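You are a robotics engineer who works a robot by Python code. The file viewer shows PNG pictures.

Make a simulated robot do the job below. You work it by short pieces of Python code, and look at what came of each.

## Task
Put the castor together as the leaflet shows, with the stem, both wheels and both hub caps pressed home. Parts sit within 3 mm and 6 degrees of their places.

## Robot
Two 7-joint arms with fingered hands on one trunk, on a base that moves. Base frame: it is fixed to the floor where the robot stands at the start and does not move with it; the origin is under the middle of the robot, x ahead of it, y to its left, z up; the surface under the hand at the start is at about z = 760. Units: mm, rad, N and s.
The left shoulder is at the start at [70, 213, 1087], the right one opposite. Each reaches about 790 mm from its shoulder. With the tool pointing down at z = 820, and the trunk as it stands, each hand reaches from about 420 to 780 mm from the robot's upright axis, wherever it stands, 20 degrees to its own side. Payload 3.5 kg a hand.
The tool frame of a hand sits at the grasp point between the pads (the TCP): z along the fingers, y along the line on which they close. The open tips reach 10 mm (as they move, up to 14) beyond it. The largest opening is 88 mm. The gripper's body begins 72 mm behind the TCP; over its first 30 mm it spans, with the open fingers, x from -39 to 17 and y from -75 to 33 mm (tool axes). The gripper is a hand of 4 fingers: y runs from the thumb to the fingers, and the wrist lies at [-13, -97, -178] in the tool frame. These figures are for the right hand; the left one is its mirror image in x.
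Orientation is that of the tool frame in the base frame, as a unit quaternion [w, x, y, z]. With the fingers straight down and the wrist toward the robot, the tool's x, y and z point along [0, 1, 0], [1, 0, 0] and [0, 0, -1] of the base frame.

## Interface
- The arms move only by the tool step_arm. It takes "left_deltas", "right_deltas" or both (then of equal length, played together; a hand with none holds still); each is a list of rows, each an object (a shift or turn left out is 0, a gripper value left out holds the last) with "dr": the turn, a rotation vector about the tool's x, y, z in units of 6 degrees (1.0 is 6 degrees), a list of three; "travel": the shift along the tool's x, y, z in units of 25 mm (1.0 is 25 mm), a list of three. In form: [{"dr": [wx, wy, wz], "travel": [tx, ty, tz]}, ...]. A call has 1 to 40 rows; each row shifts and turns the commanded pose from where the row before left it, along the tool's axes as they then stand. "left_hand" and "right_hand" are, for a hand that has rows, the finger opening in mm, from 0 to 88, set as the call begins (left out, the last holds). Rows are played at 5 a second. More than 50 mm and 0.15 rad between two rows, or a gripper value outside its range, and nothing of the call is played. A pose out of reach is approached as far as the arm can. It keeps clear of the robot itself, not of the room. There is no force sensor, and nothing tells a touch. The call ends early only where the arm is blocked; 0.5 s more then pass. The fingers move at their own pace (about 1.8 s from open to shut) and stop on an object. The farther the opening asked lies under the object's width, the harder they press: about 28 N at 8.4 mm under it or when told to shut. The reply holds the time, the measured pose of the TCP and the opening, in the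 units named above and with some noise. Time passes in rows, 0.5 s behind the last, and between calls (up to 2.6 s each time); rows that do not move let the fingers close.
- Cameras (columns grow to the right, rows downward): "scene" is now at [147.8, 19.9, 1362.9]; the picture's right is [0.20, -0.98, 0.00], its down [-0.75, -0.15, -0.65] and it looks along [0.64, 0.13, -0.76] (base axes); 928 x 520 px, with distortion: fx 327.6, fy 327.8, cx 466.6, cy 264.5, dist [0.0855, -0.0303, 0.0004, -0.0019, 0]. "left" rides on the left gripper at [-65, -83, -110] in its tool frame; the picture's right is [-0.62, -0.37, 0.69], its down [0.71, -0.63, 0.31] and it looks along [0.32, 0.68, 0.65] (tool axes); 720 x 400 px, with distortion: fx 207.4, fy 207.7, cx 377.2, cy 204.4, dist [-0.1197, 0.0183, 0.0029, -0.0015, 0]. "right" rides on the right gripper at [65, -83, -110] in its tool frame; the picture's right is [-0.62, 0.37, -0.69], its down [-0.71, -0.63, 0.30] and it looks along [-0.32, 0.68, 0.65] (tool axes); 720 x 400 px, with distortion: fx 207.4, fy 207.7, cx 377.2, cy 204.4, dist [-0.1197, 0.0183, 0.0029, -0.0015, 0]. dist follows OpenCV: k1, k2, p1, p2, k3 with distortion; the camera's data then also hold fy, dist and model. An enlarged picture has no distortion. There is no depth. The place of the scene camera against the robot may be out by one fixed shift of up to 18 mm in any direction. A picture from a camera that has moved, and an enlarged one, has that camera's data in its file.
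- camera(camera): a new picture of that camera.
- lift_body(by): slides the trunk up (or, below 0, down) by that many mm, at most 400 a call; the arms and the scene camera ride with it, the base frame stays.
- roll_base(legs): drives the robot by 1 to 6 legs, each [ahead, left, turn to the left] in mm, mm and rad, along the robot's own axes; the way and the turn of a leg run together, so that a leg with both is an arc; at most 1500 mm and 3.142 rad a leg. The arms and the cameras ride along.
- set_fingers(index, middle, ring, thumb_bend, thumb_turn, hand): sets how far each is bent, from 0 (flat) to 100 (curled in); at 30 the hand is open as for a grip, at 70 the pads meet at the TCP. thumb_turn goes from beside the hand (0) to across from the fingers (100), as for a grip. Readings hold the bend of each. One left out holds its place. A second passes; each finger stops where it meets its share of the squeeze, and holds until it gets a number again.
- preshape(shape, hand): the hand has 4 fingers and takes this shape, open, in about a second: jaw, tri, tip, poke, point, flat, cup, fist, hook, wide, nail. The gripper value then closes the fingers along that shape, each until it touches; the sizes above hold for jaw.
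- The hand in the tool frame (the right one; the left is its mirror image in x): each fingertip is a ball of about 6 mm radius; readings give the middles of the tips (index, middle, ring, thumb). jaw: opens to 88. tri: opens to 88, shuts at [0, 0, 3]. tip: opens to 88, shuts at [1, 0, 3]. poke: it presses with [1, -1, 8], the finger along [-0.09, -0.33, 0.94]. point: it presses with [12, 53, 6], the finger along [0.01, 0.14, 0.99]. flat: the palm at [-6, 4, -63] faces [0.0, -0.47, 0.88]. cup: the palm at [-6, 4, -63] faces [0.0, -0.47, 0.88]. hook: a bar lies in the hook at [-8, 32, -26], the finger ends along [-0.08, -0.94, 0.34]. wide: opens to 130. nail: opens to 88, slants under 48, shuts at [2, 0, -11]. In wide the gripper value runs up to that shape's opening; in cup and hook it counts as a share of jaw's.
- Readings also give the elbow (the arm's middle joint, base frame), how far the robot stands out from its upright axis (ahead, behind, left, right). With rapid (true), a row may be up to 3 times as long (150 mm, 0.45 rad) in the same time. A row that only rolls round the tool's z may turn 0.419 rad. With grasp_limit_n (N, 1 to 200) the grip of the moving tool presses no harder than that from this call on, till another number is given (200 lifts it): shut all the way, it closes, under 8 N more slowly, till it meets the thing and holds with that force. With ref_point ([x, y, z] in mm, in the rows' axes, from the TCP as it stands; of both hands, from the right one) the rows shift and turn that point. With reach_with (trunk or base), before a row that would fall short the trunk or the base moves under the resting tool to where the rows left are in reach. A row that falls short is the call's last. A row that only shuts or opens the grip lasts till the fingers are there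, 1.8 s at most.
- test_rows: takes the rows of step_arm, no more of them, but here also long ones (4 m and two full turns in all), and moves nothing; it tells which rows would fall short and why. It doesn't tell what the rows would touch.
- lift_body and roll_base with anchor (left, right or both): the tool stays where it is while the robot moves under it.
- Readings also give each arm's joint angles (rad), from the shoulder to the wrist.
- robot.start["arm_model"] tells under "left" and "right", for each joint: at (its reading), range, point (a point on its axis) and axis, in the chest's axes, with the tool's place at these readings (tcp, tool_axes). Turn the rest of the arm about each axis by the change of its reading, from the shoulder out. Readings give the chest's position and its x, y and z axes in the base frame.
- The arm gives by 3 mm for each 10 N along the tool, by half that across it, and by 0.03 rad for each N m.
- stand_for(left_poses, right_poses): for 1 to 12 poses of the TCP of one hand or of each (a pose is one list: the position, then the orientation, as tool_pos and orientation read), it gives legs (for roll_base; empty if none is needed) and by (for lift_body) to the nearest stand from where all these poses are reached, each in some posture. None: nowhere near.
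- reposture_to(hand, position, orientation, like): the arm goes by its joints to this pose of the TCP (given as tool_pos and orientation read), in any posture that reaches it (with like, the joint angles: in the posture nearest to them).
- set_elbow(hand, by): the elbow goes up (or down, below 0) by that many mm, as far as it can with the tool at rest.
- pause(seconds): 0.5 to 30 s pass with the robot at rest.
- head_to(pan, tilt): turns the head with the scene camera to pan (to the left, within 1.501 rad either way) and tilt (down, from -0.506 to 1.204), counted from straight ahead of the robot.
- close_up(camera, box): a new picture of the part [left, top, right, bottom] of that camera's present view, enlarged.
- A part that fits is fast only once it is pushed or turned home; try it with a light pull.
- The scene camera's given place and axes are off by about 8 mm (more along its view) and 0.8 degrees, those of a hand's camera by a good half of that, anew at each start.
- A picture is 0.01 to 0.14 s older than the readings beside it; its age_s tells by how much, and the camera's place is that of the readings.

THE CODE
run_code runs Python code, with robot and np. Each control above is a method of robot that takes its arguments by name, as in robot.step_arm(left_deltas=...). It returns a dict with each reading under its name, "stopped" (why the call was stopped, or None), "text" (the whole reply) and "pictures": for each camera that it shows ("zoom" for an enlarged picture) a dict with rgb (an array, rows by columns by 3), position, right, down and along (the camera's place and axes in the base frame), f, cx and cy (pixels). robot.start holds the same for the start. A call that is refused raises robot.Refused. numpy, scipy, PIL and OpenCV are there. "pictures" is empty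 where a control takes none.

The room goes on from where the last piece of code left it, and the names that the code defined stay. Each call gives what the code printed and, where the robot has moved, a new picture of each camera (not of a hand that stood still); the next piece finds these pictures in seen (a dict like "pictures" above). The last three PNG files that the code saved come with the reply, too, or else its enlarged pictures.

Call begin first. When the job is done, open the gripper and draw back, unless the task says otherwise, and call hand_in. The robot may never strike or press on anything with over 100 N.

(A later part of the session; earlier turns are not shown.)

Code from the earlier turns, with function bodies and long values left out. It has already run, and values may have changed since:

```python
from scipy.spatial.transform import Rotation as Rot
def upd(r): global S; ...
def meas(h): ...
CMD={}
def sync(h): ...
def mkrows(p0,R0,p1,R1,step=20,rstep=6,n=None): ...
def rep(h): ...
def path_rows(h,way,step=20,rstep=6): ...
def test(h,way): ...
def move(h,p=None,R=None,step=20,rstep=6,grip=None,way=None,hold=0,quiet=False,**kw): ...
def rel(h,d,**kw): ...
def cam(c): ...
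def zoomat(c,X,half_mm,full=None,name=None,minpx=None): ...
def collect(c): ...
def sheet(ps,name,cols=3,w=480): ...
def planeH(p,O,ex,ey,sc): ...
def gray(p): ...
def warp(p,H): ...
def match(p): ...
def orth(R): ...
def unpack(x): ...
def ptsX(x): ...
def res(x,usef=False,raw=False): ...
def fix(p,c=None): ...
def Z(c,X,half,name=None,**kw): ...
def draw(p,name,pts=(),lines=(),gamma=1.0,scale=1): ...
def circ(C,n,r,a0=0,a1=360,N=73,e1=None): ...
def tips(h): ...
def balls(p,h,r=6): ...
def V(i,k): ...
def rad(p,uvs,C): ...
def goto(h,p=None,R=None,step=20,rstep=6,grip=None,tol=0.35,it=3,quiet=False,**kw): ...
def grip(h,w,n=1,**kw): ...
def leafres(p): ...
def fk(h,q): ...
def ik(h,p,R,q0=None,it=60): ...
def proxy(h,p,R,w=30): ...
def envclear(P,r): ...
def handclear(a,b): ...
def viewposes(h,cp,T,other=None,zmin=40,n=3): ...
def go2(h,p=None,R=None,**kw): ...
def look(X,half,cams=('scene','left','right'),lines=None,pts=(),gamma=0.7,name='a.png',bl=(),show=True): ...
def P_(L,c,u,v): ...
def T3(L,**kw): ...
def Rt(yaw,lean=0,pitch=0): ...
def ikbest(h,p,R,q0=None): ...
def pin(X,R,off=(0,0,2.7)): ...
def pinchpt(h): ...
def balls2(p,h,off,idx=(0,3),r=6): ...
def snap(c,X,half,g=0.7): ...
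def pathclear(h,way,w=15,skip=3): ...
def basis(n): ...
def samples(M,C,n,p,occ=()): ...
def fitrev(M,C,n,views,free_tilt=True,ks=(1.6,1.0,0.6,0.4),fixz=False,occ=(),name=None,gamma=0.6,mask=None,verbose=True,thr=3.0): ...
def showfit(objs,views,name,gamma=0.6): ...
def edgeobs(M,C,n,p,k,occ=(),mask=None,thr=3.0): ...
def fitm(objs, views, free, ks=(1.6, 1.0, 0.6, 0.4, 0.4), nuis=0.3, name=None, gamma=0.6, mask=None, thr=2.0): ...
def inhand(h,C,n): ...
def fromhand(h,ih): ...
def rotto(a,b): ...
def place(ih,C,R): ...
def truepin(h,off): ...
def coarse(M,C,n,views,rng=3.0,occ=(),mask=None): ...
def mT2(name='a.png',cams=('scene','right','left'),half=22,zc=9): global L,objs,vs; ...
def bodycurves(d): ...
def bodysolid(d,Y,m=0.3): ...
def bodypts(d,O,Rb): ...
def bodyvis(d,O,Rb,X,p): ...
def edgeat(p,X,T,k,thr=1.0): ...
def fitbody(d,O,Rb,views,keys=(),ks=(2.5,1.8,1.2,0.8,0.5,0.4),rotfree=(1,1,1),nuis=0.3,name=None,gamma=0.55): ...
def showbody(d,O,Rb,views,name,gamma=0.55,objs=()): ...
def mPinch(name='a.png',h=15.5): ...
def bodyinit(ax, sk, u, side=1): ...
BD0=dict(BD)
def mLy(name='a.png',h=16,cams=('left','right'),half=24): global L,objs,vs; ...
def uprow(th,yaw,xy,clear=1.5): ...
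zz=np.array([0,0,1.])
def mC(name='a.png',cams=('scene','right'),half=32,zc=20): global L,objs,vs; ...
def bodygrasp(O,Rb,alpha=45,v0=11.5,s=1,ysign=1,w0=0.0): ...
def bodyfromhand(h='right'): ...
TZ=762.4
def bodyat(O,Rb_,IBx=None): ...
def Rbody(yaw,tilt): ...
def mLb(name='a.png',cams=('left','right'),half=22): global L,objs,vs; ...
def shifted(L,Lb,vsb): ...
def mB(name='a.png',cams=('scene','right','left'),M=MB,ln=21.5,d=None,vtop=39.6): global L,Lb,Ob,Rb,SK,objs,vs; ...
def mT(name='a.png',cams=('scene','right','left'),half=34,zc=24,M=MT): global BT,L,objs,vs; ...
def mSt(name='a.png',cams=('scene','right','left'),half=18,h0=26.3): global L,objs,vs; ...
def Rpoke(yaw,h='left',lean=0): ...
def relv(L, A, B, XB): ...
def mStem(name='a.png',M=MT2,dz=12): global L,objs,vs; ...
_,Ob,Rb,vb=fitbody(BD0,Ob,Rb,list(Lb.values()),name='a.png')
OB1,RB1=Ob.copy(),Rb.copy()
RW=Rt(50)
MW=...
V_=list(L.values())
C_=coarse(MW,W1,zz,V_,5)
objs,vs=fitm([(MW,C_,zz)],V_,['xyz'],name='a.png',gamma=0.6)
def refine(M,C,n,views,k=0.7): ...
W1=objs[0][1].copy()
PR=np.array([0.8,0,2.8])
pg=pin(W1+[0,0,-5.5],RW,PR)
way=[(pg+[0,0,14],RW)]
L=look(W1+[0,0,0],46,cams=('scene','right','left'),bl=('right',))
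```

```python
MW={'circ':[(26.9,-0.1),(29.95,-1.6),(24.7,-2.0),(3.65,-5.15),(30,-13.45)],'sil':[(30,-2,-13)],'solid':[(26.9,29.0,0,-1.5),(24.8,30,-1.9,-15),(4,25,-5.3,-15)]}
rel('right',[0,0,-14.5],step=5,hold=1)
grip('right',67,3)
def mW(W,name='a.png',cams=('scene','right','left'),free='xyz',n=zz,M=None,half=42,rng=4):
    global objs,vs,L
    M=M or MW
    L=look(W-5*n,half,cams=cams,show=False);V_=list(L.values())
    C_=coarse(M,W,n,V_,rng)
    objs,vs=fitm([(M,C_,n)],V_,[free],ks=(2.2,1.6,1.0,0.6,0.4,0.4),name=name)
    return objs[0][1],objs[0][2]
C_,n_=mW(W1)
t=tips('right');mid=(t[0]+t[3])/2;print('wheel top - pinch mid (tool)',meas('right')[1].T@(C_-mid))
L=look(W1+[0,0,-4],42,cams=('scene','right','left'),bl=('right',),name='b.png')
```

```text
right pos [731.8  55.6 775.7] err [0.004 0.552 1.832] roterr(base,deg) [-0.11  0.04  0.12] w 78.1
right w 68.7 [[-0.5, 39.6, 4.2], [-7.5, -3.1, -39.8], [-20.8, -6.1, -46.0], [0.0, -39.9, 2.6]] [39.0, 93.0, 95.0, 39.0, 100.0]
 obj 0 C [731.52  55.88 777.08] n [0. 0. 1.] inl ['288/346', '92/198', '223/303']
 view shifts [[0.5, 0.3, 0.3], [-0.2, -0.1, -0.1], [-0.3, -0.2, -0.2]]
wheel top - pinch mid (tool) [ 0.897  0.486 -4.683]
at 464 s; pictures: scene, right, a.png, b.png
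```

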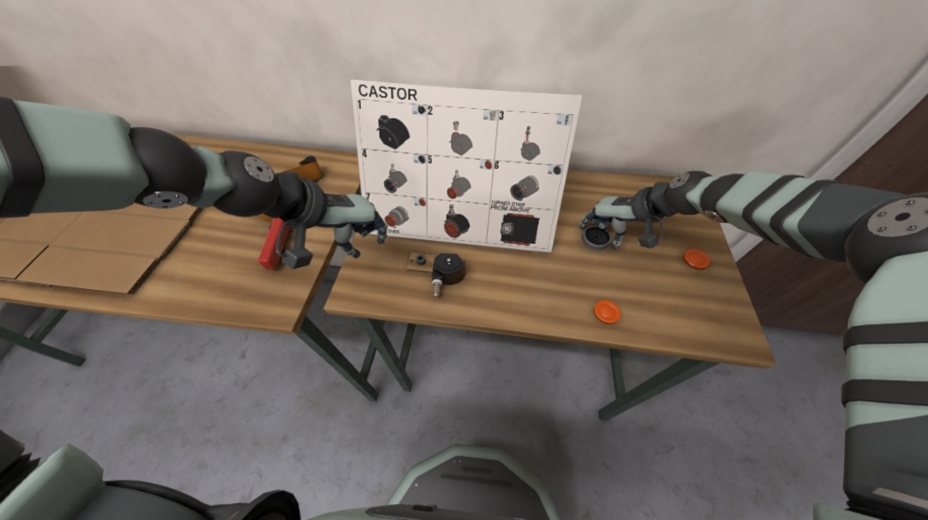

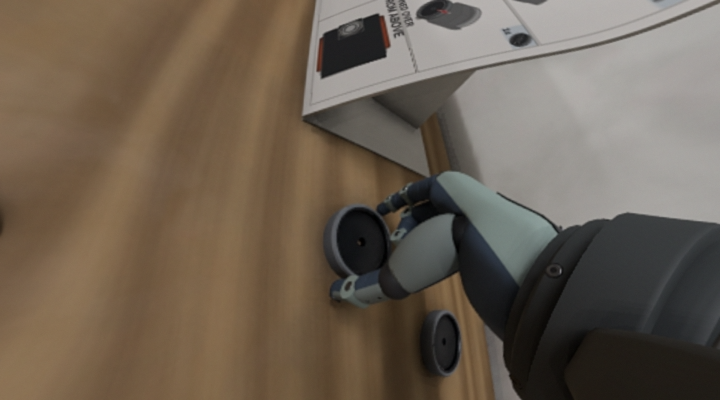

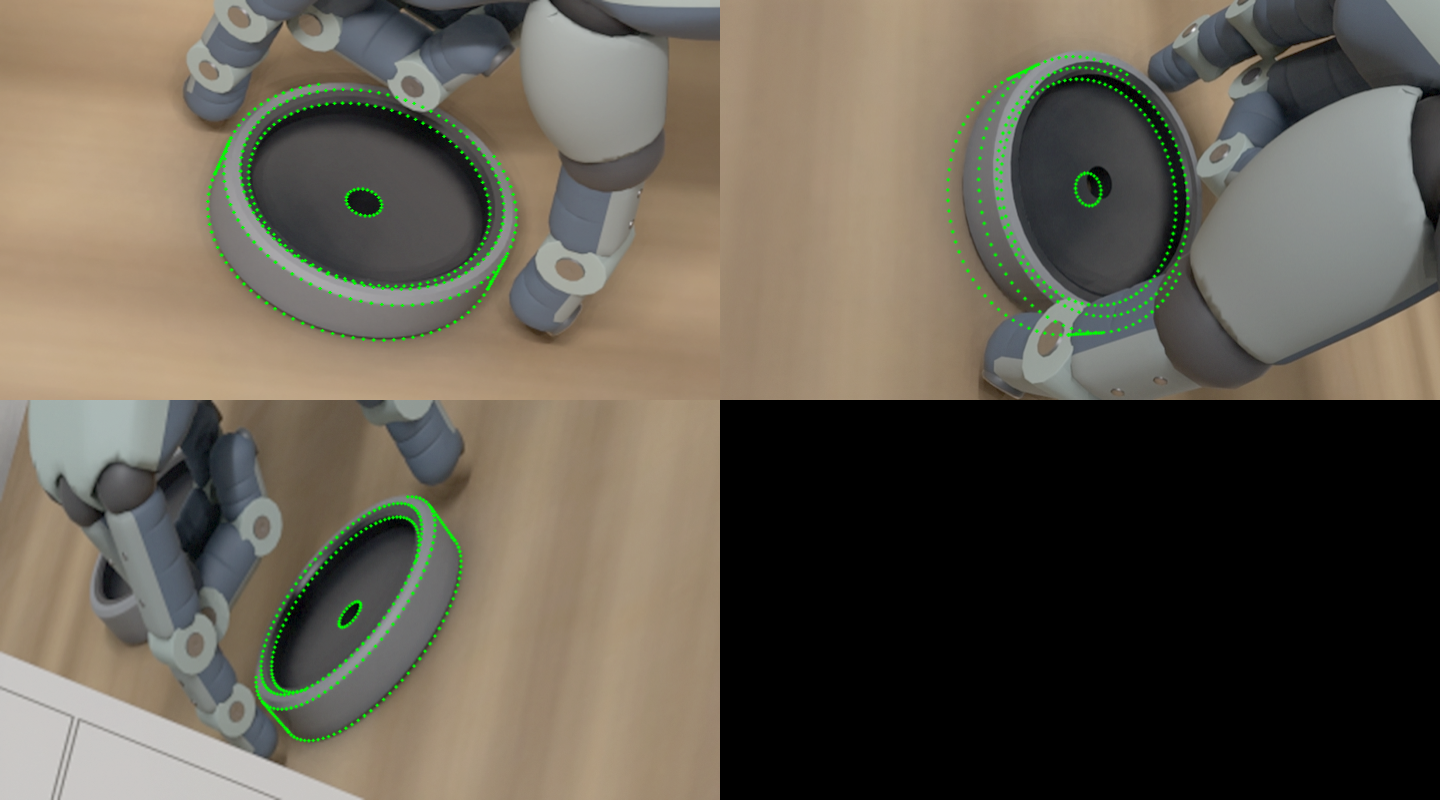

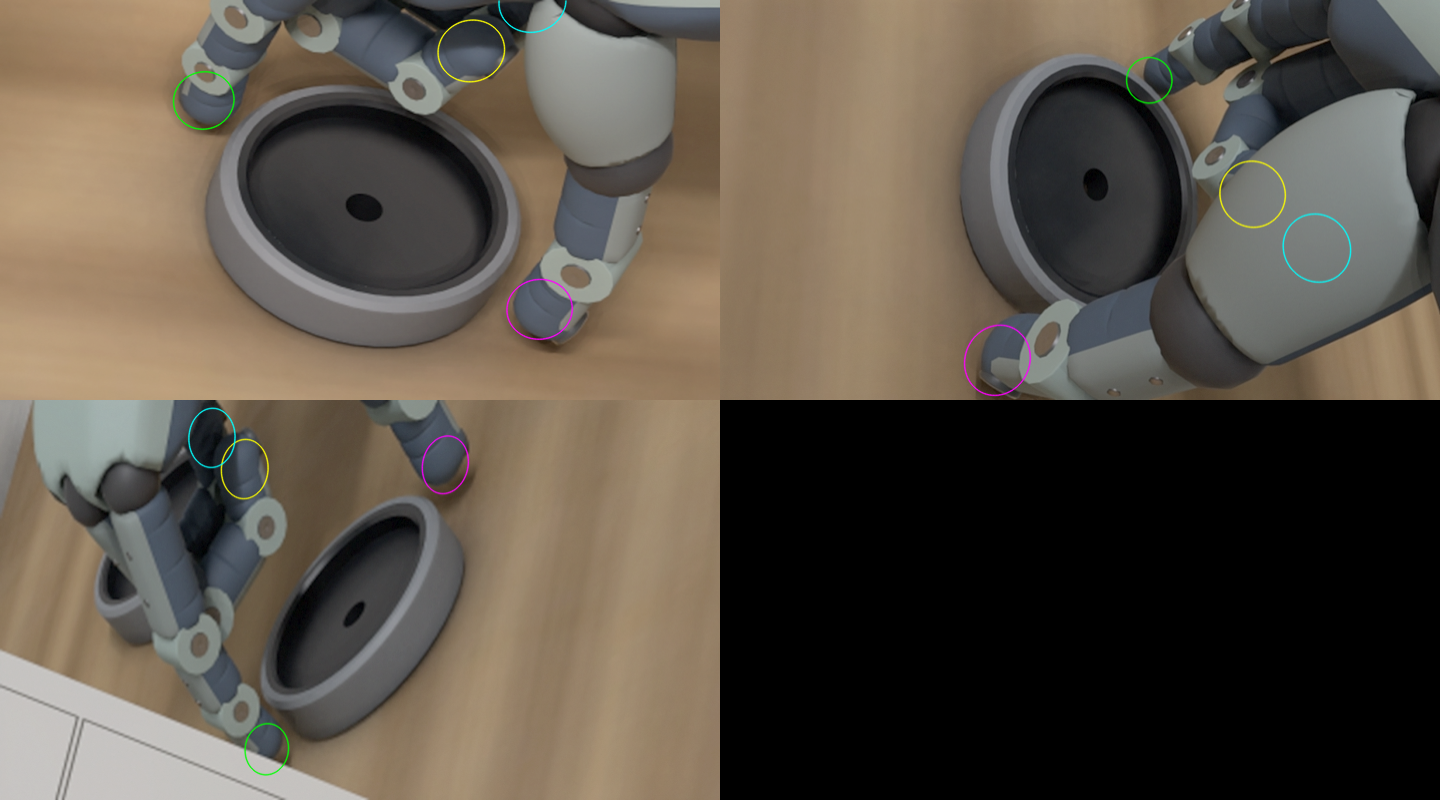

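```python
def coarse2(M,C,n,views,rng=4,occ=(),mask=None):
    Cs=[coarse(M,C,n,[p],rng,occ,mask) for p in views]
    A=0.01*np.eye(3);b=0.01*C;Ps=[]
    for p,c in zip(views,Cs):
        d=c-p['position'];d/=np.linalg.norm(d);P=np.eye(3)-np.outer(d,d);Ps.append(P);A=A+P;b=b+P@c
    X=np.linalg.solve(A,b);out=[]
    for p,c,P in zip(views,Cs,Ps):
        q=dict(p);q['position']=p['position']+P@(X-c);out.append(q)
    return X,out
def mW(W,name='a.png',cams=('scene','right','left'),free='xyz',n=zz,M=None,half=42,rng=5):
    global objs,vs,L
    M=M or MW
    L=look(W-5*n,half,cams=cams,show=False)
    C_,V_=coarse2(M,W,n,list(L.values()),rng)
    objs,vs=fitm([(M,C_,n)],V_,[free],ks=(2.2,1.6,1.0,0.6,0.4,0.4),name=name,nuis=1)
    return objs[0][1],objs[0][2]
R=meas('right')[1]
rel('right',R@[0.8,0.3,1.5],hold=1)
grip('right',0,7,grasp_limit_n=4)
C_,n_=mW(W1,name='b.png',free='xyzt')
IH=inhand('right',C_,n_);print(IH)
rel('right',[0,0,20],step=5,hold=1)
C_,n_=fromhand('right',IH)
C_,n_=mW(C_,n=n_,free='xyzt');print(inhand('right',C_,n_))
```

```text
right pos [731.5  56.5 773.5] err [0.127 0.712 1.133] roterr(base,deg) [-0.11  0.04  0.12] w 68.7
right w 56.2 [[0.3, 34.0, 3.1], [-8.4, -3.2, -46.0], [-21.2, -5.0, -51.7], [-0.2, -34.3, 2.8]] [44.0, 98.0, 100.0, 45.0, 100.0]
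 obj 0 C [731.85  56.44 778.33] n [ 0.001 -0.004  1.   ] inl ['279/346', '150/275', '202/294']
 view shifts [[0.1, 0.0, 0.1], [-0.1, -0.1, -0.0], [-0.0, 0.1, -0.1]]
(array([-0.171,  0.183, -4.835]), array([-0.004, -0.004, -1.   ]))
right pos [730.4  55.7 794.6] err [-0.973 -0.088  2.233] roterr(base,deg) [-0.11  0.04  0.12] w 56.2
 obj 0 C [731.16  55.18 797.73] n [-0.003 -0.001  1.   ] inl ['242/339', '184/271', '198/291']
 view shifts [[0.0, 0.1, 0.0], [-0.1, -0.2, 0.0], [0.0, 0.0, -0.0]]
(array([-0.918,  0.081, -3.13 ]), array([ 0.001, -0.005, -1.   ]))
at 468 s; pictures: scene, right, b.png, a.png
```

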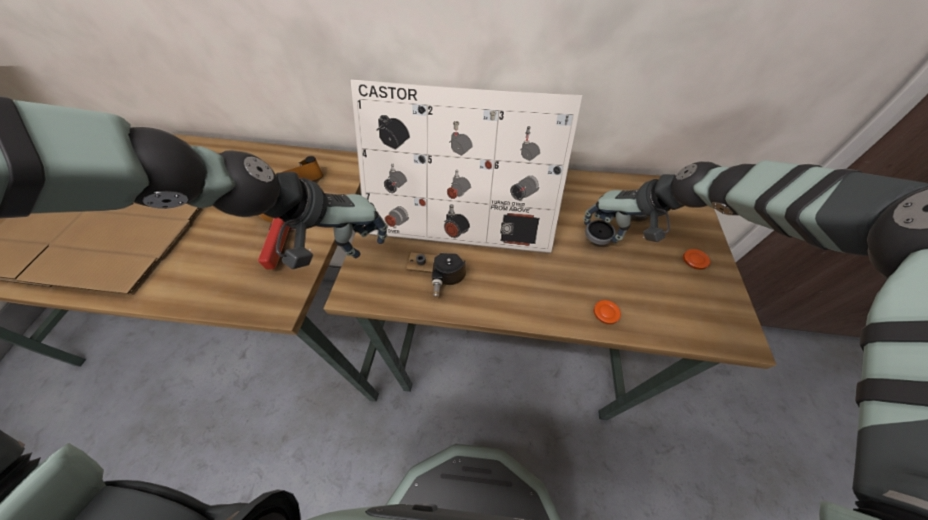

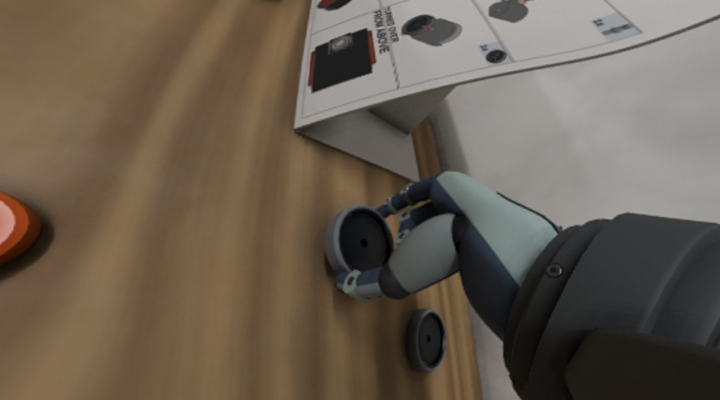

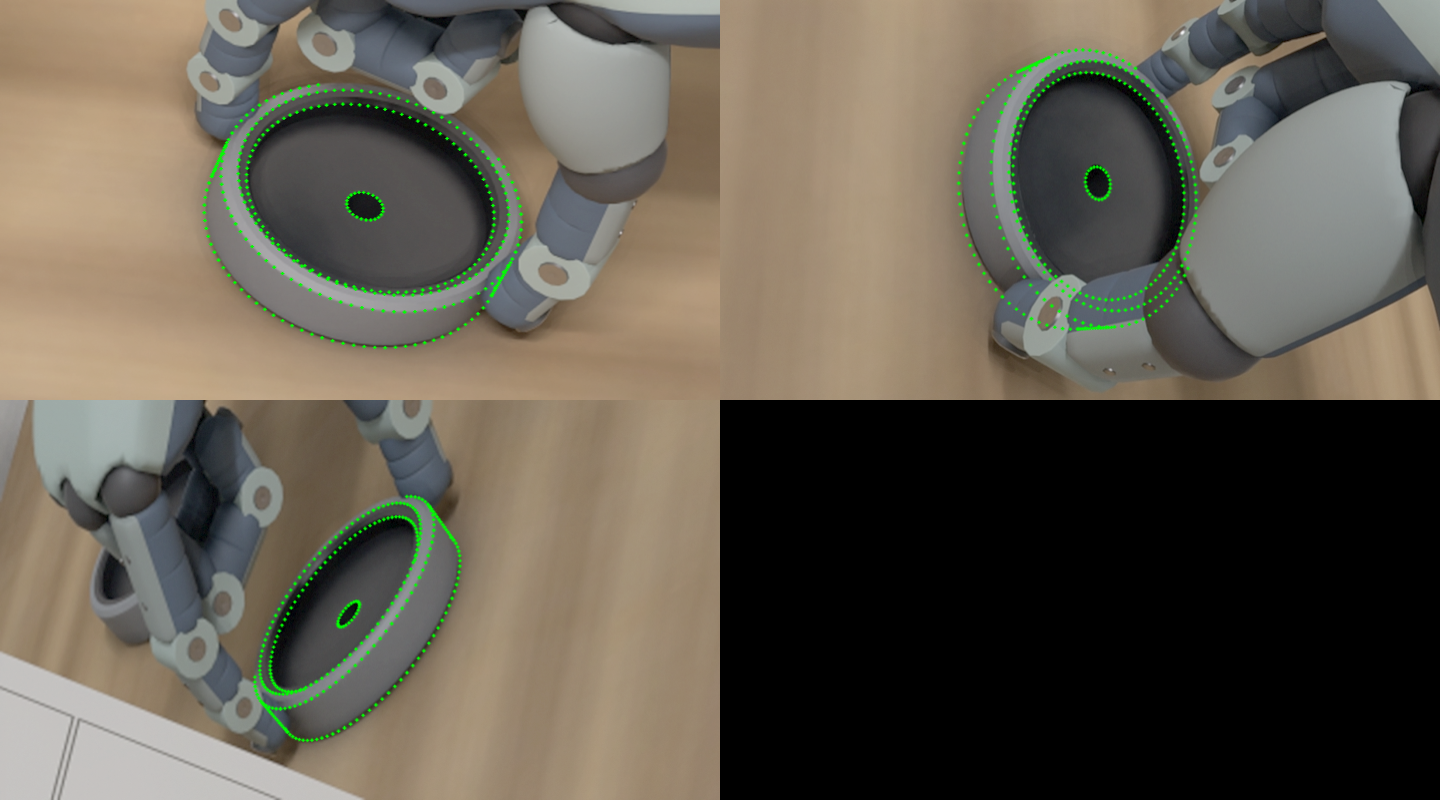

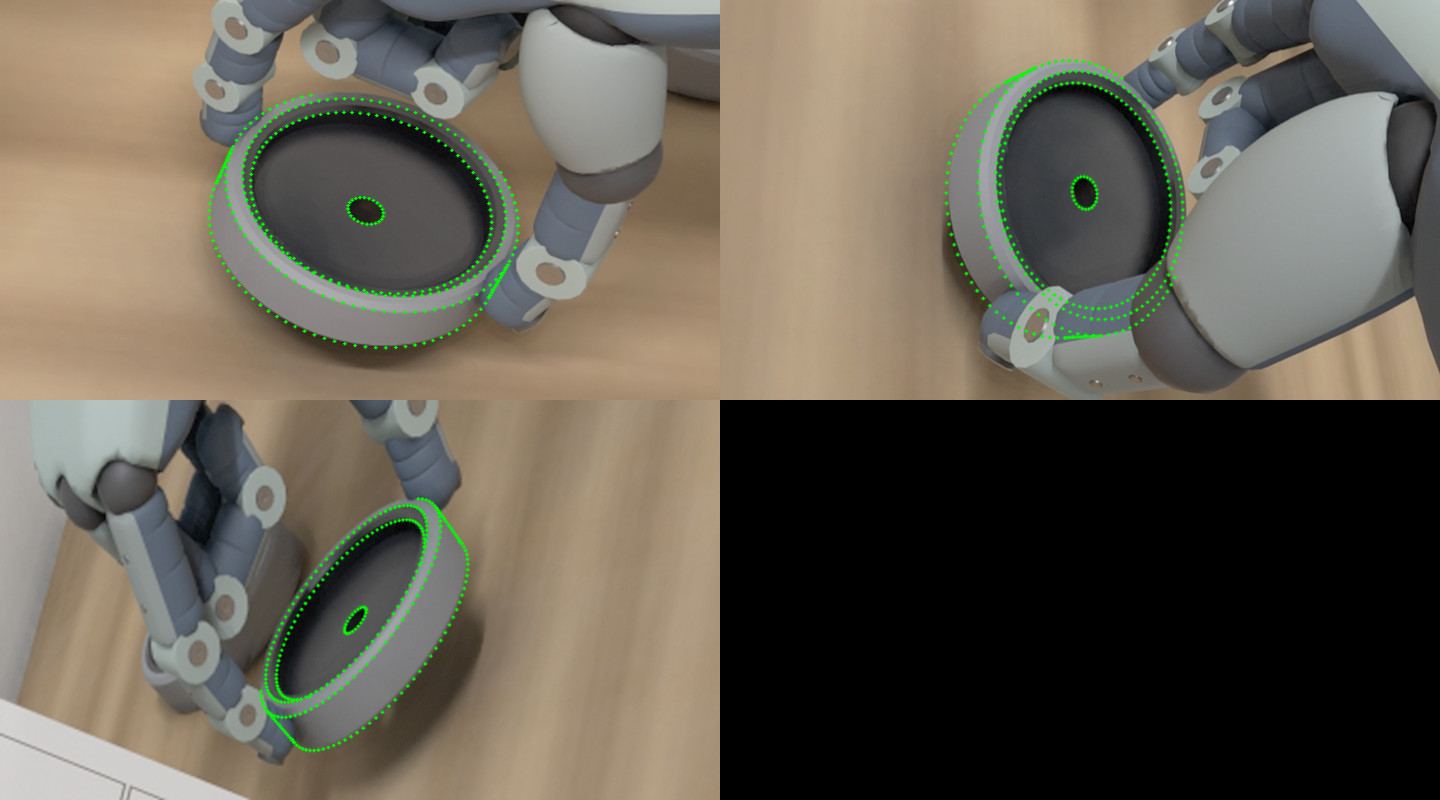

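```python
IH=(np.array([-0.6,0.1,-3.8]),np.array([0,-0.004,-1.]))
RWP=Rt(104)
AX=OB1+19.8*RB1[:,2]
pw=place(IH,OB1+RB1[:,2]*(24.8+15+10),RWP)
oth=proxy('right',pw,RWP,60)
for cp in ([640,510,835],[650,520,850],[630,540,850],[600,520,840]):
    print(cp);viewposes('left',cp,AX,other=oth,zmin=25)
way=[(np.array([640,50,805.]),RW),(np.array([600,150,820.]),Rt(65)),(np.array([595,280,850.]),Rt(95)),(pw+[0,0,6],RWP),(pw,RWP)]
print(pathclear('right',way,60),test('right',way)[:50])
```

```text
[640, 510, 835]
[650, 520, 850]
[630, 540, 850]
(120, 60, 45) [705.086 411.255 904.729] clear 43 margin 0.37
[600, 520, 840]
(75, 75, 0) [698.338 406.305 891.103] clear 42 margin 0.37
(90, 60, 15) [693.722 394.271 864.836] clear 24 margin 0.33
(90, 75, 15) [693.722 404.983 896.531] clear 37 margin 0.35
[[44.0, 45.0], [57.0, 33.0], [72.0, 70.0], [93.0, 94.0], [87.0, 91.0]] every row is in reach
right fingertips at the last
at 468 s; pictures: scene
```

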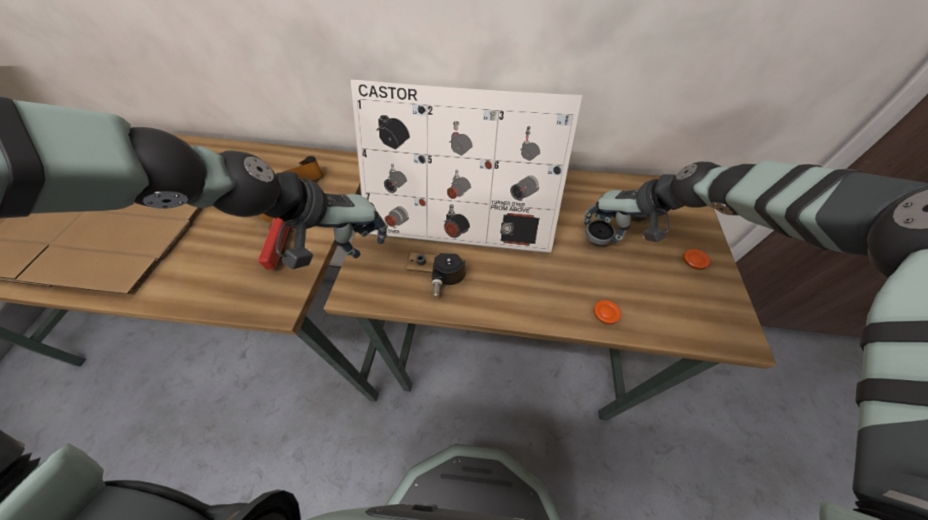

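```python
pl,Rl=meas('left');print('hand clear',handclear(proxy('left',pl,Rl,31),oth))
sync('right')
move('right',way=way,step=14,rstep=4,hold=2)
BDW=dict(BD0)
def mWB(name='a.png',cams=('scene','right','left'),M=None,h='right',half=50,wb=15.0,d=None,fit=True):
    global objs,vs,L,Ob,Rb
    M=M or MW;d=d or BD0
    C_,n_=fromhand(h,IH)
    L=look(Ob+Rb[:,2]*14,half,cams=cams,show=False)
    _,O_,R_,vb=fitbody(d,Ob,Rb,list(L.values()),ks=(2.5,1.8,1.2,0.8,0.5,0.4),nuis=0.1)
    C_=coarse(M,C_,n_,vb,4)
    objs,vs=fitm([(M,C_,n_)],vb,['xyzt'],ks=(2,1.4,1,0.6,0.4,0.4),nuis=30)
    showbody(d,O_,R_,vb,name,objs=objs)
    Ob,Rb=O_,R_
    e=Rb.T@(objs[0][1]-wb*objs[0][2]-Ob);print('part underside in body frame',e.round(2),'tilt',(Rb.T@objs[0][2]).round(3));return e
e=mWB()
```

```text
hand clear 61.56817752464781
right pos [615.8 373.3 836.8] err [0.28  1.038 2.201] roterr(base,deg) [ 0.01 -0.11 -0.33] w 55.1
body O [617.82 370.84 789.33] u [-0.028  0.999 -0.025] v [-0.999 -0.029 -0.035] w [-0.036  0.024  0.999] inl 402 / 537 shifts [[0.7, 0.7, 0.6], [-0.7, -1.0, -0.6], [0.0, 0.4, 0.0]]
 obj 0 C [616.3  372.86 839.09] n [ 0.017 -0.007  1.   ] inl ['250/350', '206/277', '207/280']
 view shifts [[0.0, -0.0, 0.0], [-0.0, -0.0, 0.0], [0.0, 0.0, -0.0]]
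part underside in body frame [ 1.31  0.5  34.84] tilt [-0.032 -0.052  0.998]
at 476 s; pictures: scene, right, a.png
```

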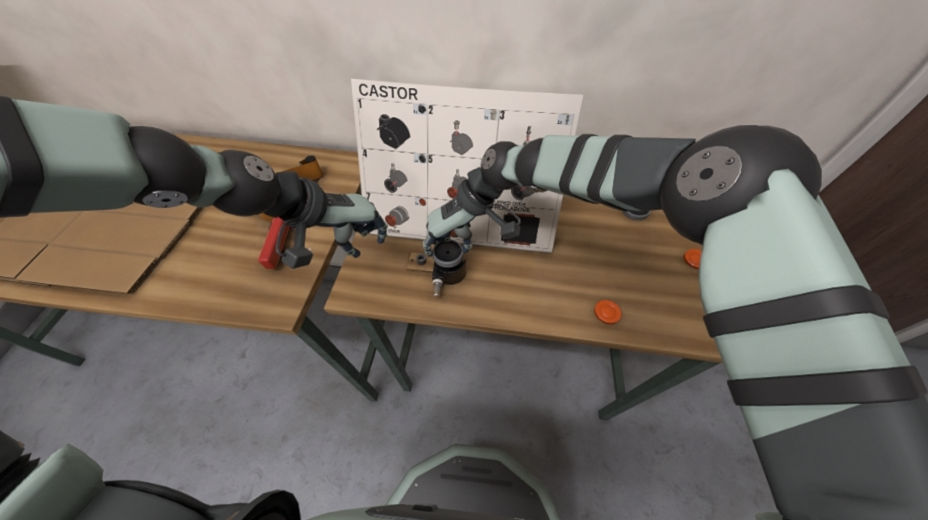

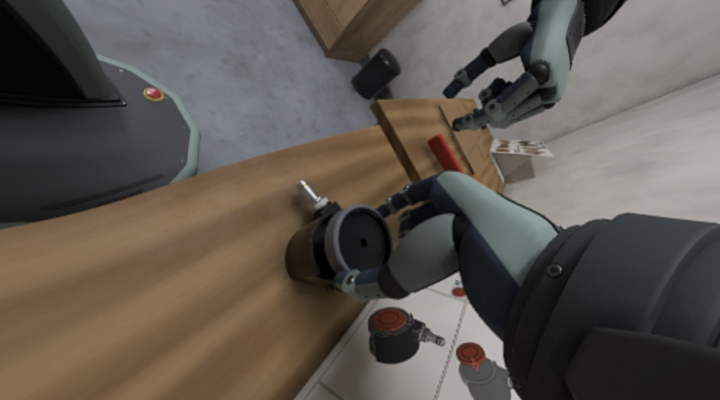

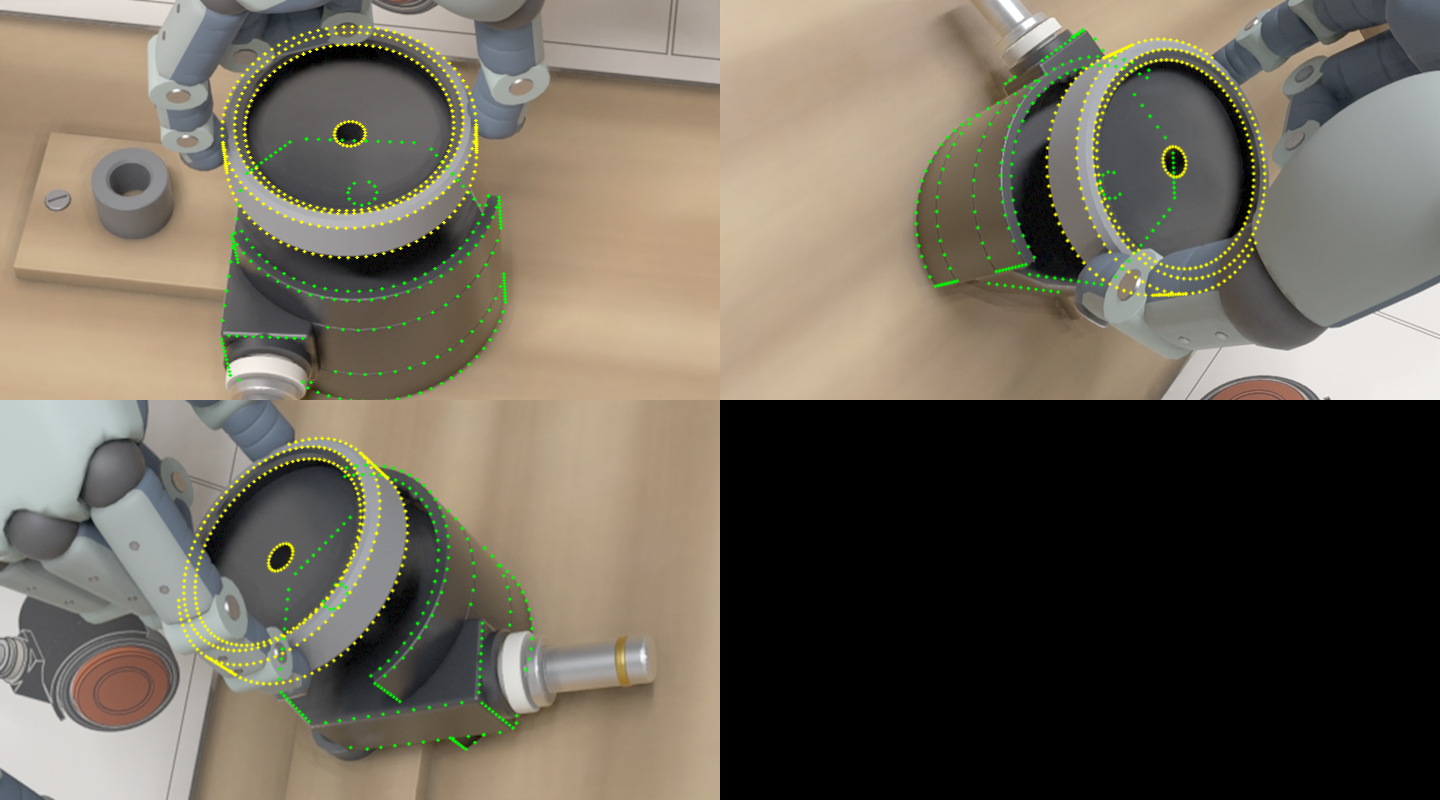

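```python
def servoW(target,gain=1.0,tilt=True,wb=15.0,h='right',step=3):
    global IH
    C_,n_=objs[0][1],objs[0][2];U=C_-wb*n_
    p,R=meas(h);IH=inhand(h,C_,n_)
    T=Ob+Rb@np.array(target,float)
    dR=np.eye(3)
    if tilt:
        ax=np.cross(n_,Rb[:,2]);dR=Rot.from_rotvec(ax).as_matrix()
    d=T-U;db=Rb.T@d;db[:2]*=gain;d=Rb@db
    pc,Rc=CMD[h]
    pn=pc+d+(dR@(p-U)-(p-U))
    print('shift',d.round(2));move(h,pn,dR@Rc,step=step,rstep=2,hold=1)
servoW([0,-0.2,27.5],gain=0.9)
e=mWB()
```

```text
shift [ 0.93 -1.33 -7.29]
right pos [615.5 372.3 829. ] err [-0.277  0.983  1.734] roterr(base,deg) [ 0.2 -0.3 -0.2] w 55.1
body O [617.79 371.14 788.84] u [-0.016  1.    -0.027] v [-0.999 -0.017 -0.035] w [-0.036  0.026  0.999] inl 372 / 500 shifts [[0.3, 0.9, 0.6], [-0.4, -1.2, -0.3], [0.1, 0.3, -0.3]]
 obj 0 C [616.07 371.99 831.47] n [-0.036  0.022  0.999] inl ['255/352', '114/219', '199/276']
 view shifts [[0.0, -0.0, 0.0], [-0.0, 0.0, 0.0], [-0.0, 0.0, -0.0]]
part underside in body frame [-0.2   0.2  27.67] tilt [-0.004  0.     1.   ]
at 477 s; pictures: scene, right, a.png
```

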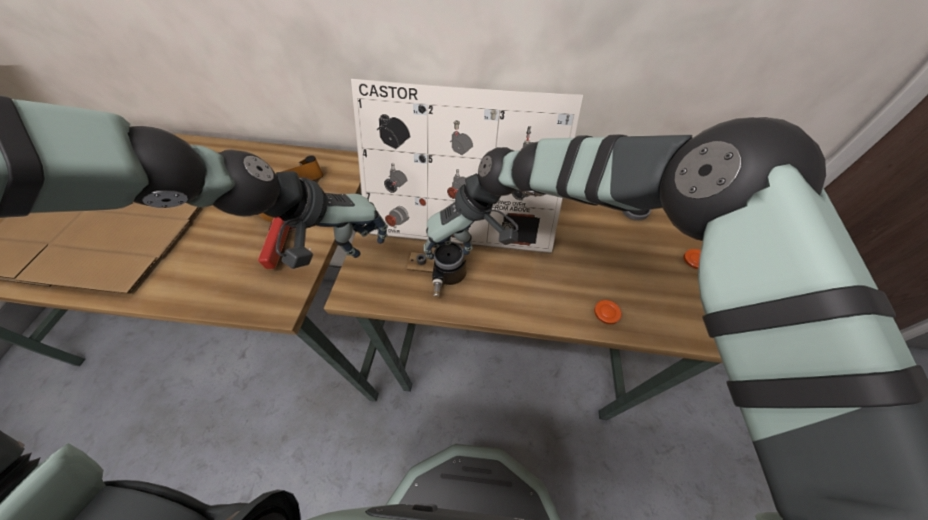

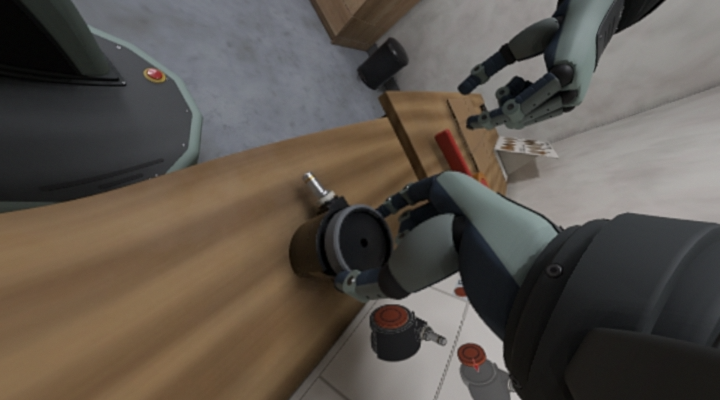

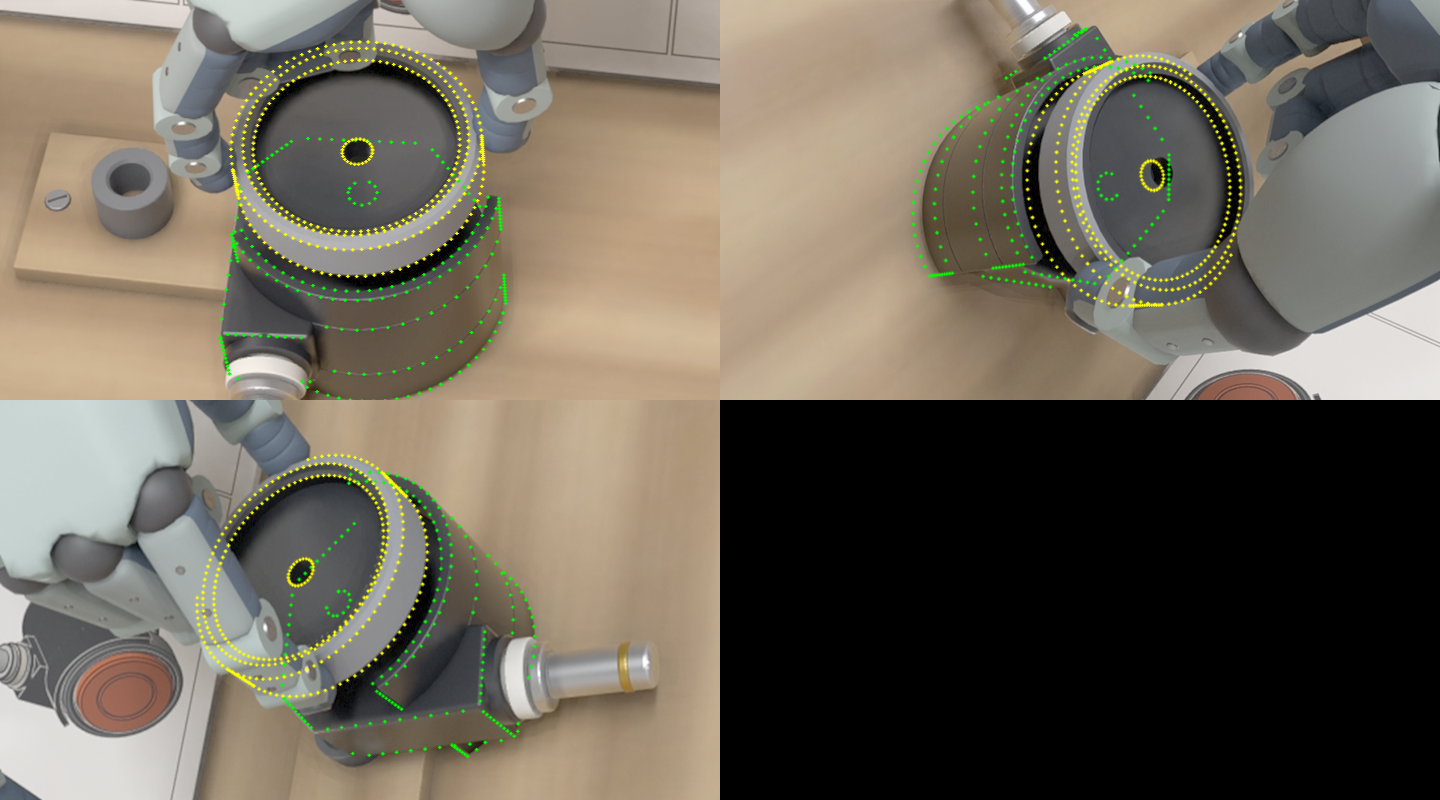

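```python
def mWB(name='a.png',cams=('scene','right','left'),M=None,h='right',half=50,wb=15.0,d=None,C0=None):
    global objs,vs,L,Ob,Rb
    M=M or MW;d=d or BD0
    C_,n_=C0 or fromhand(h,IH)
    L=look(Ob+Rb[:,2]*14,half,cams=cams,show=False)
    C_,V_=coarse2(M,C_,n_,list(L.values()),5)
    _,O_,R_,vb=fitbody(d,Ob,Rb,V_,ks=(2.5,1.8,1.2,0.8,0.5,0.4),nuis=0.1)
    C_=coarse(M,C_,n_,vb,3)
    objs,vs=fitm([(M,C_,n_)],vb,['xyzt'],ks=(2,1.4,1,0.6,0.4,0.4),nuis=30)
    showbody(d,O_,R_,vb,name,objs=objs)
    Ob,Rb=O_,R_
    e=Rb.T@(objs[0][1]-wb*objs[0][2]-Ob);print('part underside in body frame',e.round(2),'tilt',(Rb.T@objs[0][2]).round(3));return e
servoW([0,0,21.5],gain=0.6,tilt=False,step=2)
e=mWB()
```

```text
shift [ 0.34 -0.04 -6.16]
right pos [617.8 373.4 823.7] err [1.687 2.12  2.593] roterr(base,deg) [ 0.31 -0.28 -0.2 ] w 55.1
body O [617.57 371.29 789.2 ] u [-0.034  0.999 -0.024] v [-0.999 -0.035 -0.031] w [-0.032  0.023  0.999] inl 407 / 528 shifts [[-0.1, -0.0, -0.1], [0.4, -0.9, 0.2], [-0.2, 0.9, -0.1]]
 obj 0 C [617.77 372.4  825.73] n [-0.037  0.024  0.999] inl ['247/349', '181/267', '196/276']
 view shifts [[0.0, 0.0, 0.0], [-0.0, -0.0, -0.0], [-0.0, 0.0, -0.0]]
part underside in body frame [ 0.2  -1.45 21.52] tilt [0.001 0.005 1.   ]
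at 478 s; pictures: scene, right, a.png
```

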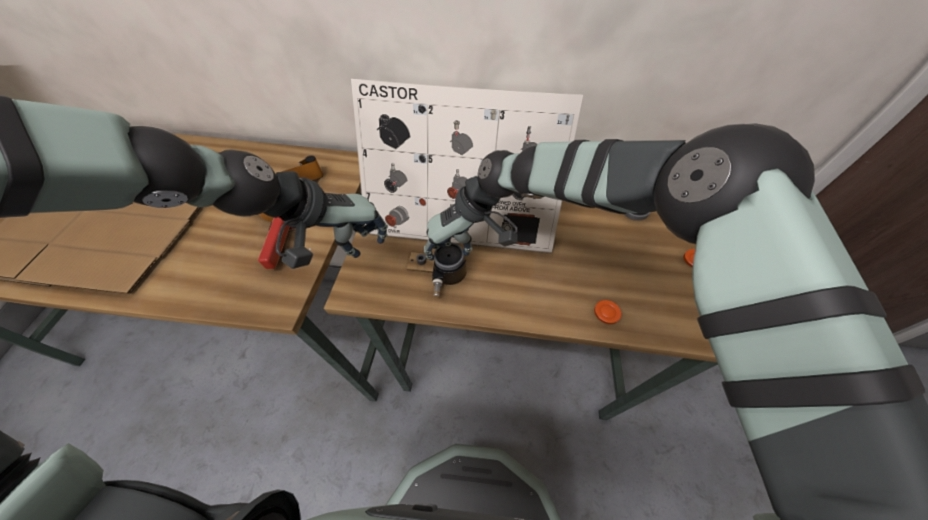

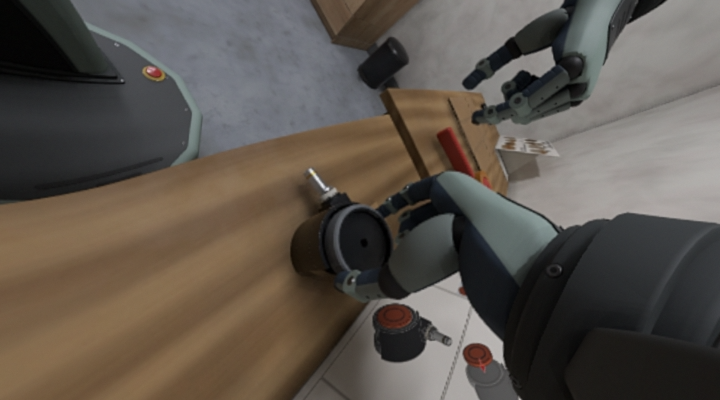

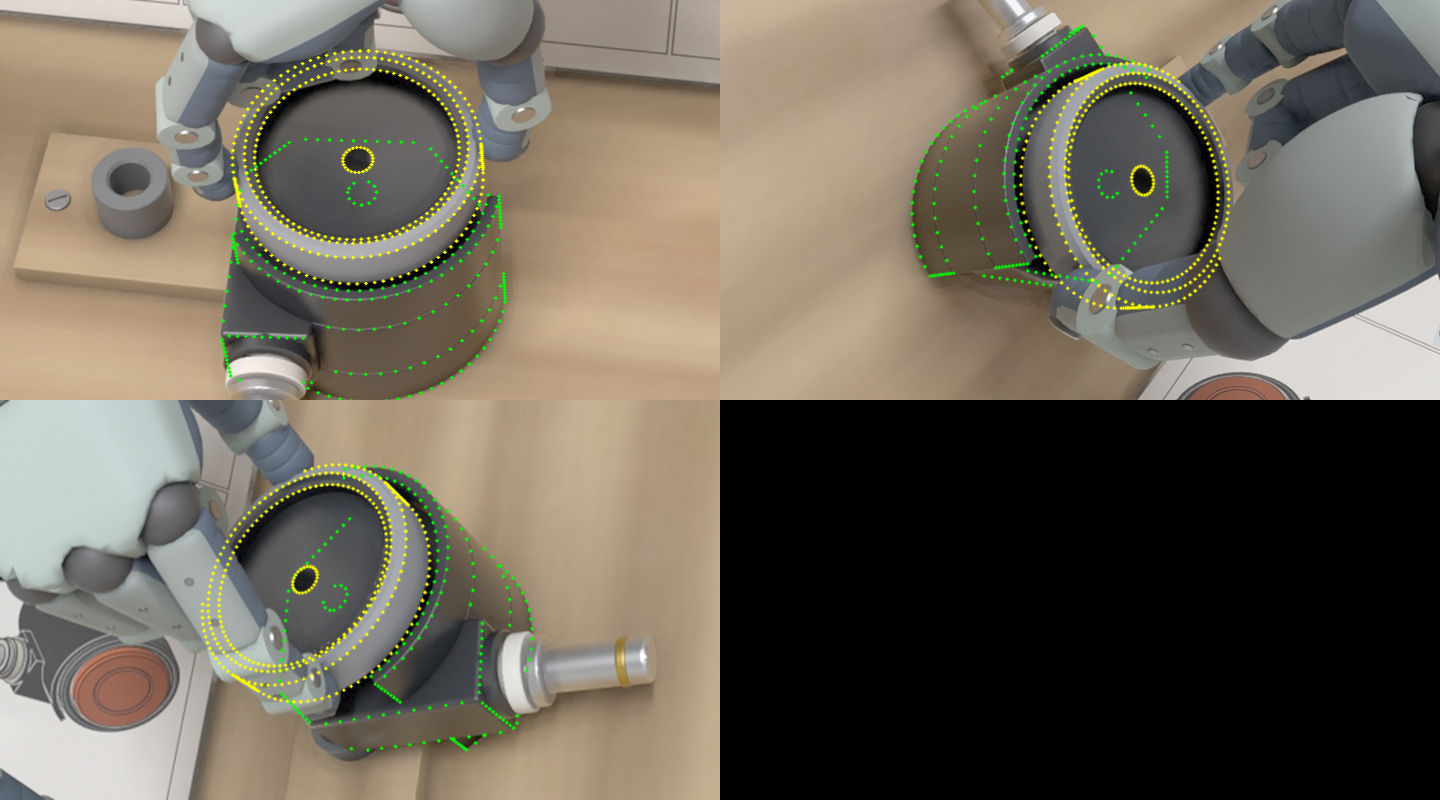

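```python
servoW([0,0,21.0],gain=0.75,tilt=False,step=2)
e=mWB()
```

```text
shift [-1.06 -0.2  -0.55]
right pos [617.7 370.3 821.7] err [ 2.648 -0.778  1.141] roterr(base,deg) [ 0.2 -0.3 -0.2] w 55.1
body O [617.76 371.14 789.03] u [-0.032  0.999 -0.023] v [-0.999 -0.033 -0.031] w [-0.032  0.021  0.999] inl 403 / 525 shifts [[-0.1, -0.3, 0.1], [0.5, -0.8, -0.1], [-0.4, 1.0, 0.0]]
 obj 0 C [617.66 371.45 824.88] n [-0.039  0.019  0.999] inl ['241/346', '174/272', '198/279']
 view shifts [[0.0, 0.0, 0.0], [0.0, -0.0, -0.0], [-0.0, -0.0, -0.0]]
part underside in body frame [-0.46 -1.13 20.84] tilt [-0.002  0.007  1.   ]
at 479 s; pictures: scene, a.png
```

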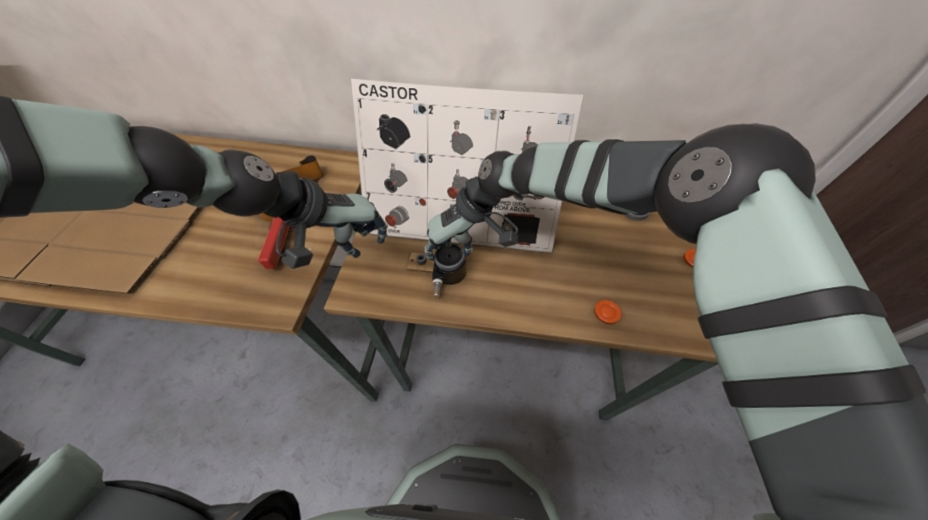

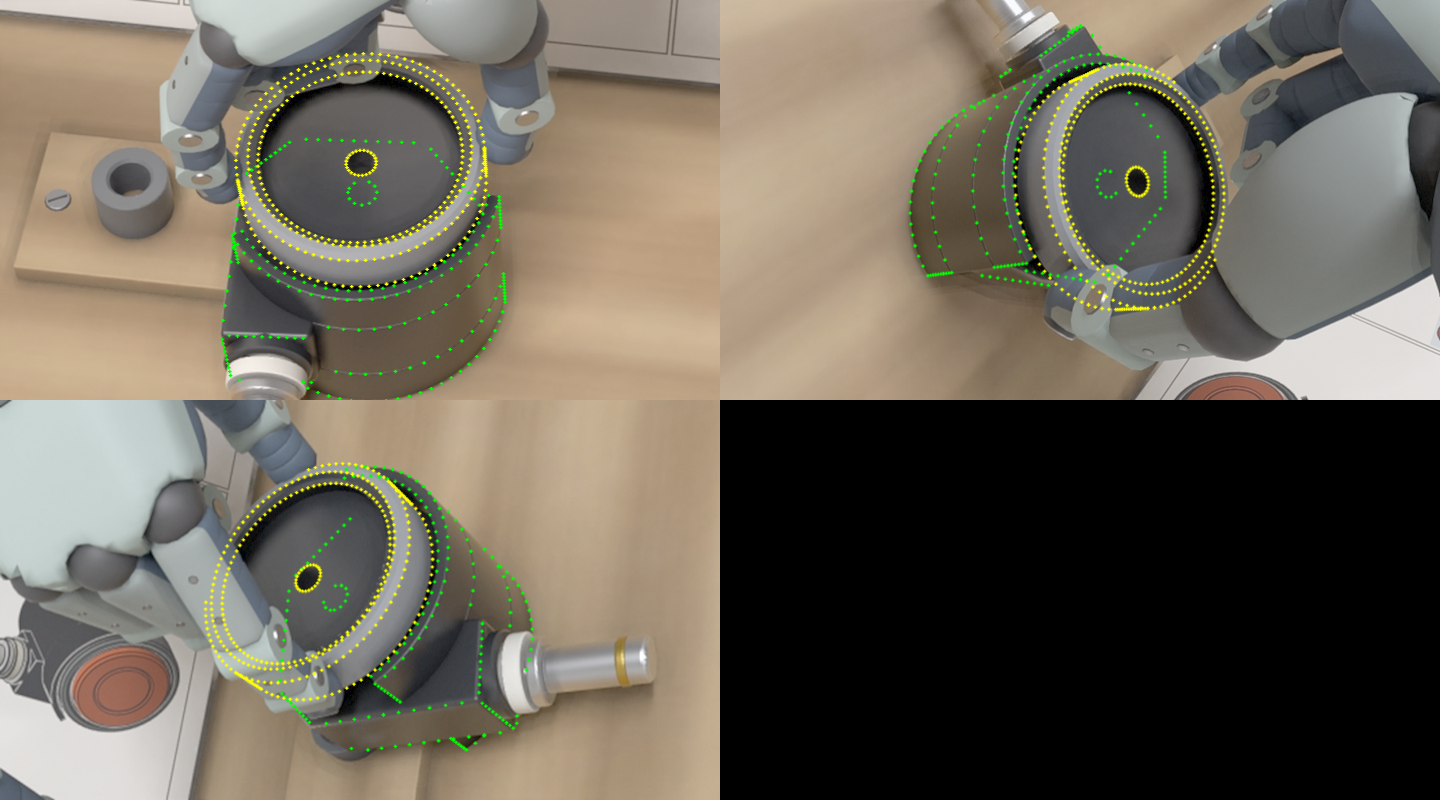

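```python
servoW([0,0,20.8],gain=0.85,tilt=False,step=2)
e=mWB(name='b.png')
if np.hypot(e[0],e[1])<0.9:
    servoW([0,0,e[2]-3],gain=0.5,tilt=False,step=1.2)
    e=mWB()
```

```text
shift [-0.97  0.36 -0.08]
right pos [615.1 372.3 823.6] err [1.021 0.861 3.121] roterr(base,deg) [ 0.2 -0.3 -0.2] w 55.1
body O [617.33 371.3  790.27] u [-0.031  0.999 -0.02 ] v [-0.999 -0.032 -0.037] w [-0.037  0.019  0.999] inl 385 / 518 shifts [[0.2, 0.2, 0.3], [-0.2, -0.8, -0.0], [0.0, 0.6, -0.3]]
 obj 0 C [615.59 372.05 826.  ] n [-0.038  0.022  0.999] inl ['245/348', '204/272', '187/286']
 view shifts [[-0.1, 0.0, -0.0], [0.0, -0.0, 0.0], [0.0, -0.0, 0.0]]
part underside in body frame [ 0.03  0.4  20.79] tilt [0.004 0.001 1.   ]
shift [ 0.31 -0.07 -2.99]
right pos [615.6 373.1 819.2] err [1.211 1.728 1.711] roterr(base,deg) [ 0.2 -0.3 -0.2] w 55.1
body O [617.25 371.03 790.01] u [-0.031  0.999 -0.021] v [-0.999 -0.032 -0.036] w [-0.037  0.02   0.999] inl 389 / 519 shifts [[0.1, -0.1, 0.1], [0.2, -0.4, -0.3], [-0.2, 0.5, 0.2]]
 obj 0 C [615.69 372.08 822.58] n [-0.038  0.023  0.999] inl ['236/344', '198/272', '199/277']
 view shifts [[-0.0, -0.0, -0.0], [-0.0, 0.0, 0.0], [0.0, 0.0, 0.0]]
part underside in body frame [ 0.38  0.34 17.62] tilt [0.003 0.001 1.   ]
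at 481 s; pictures: scene, b.png, a.png
```

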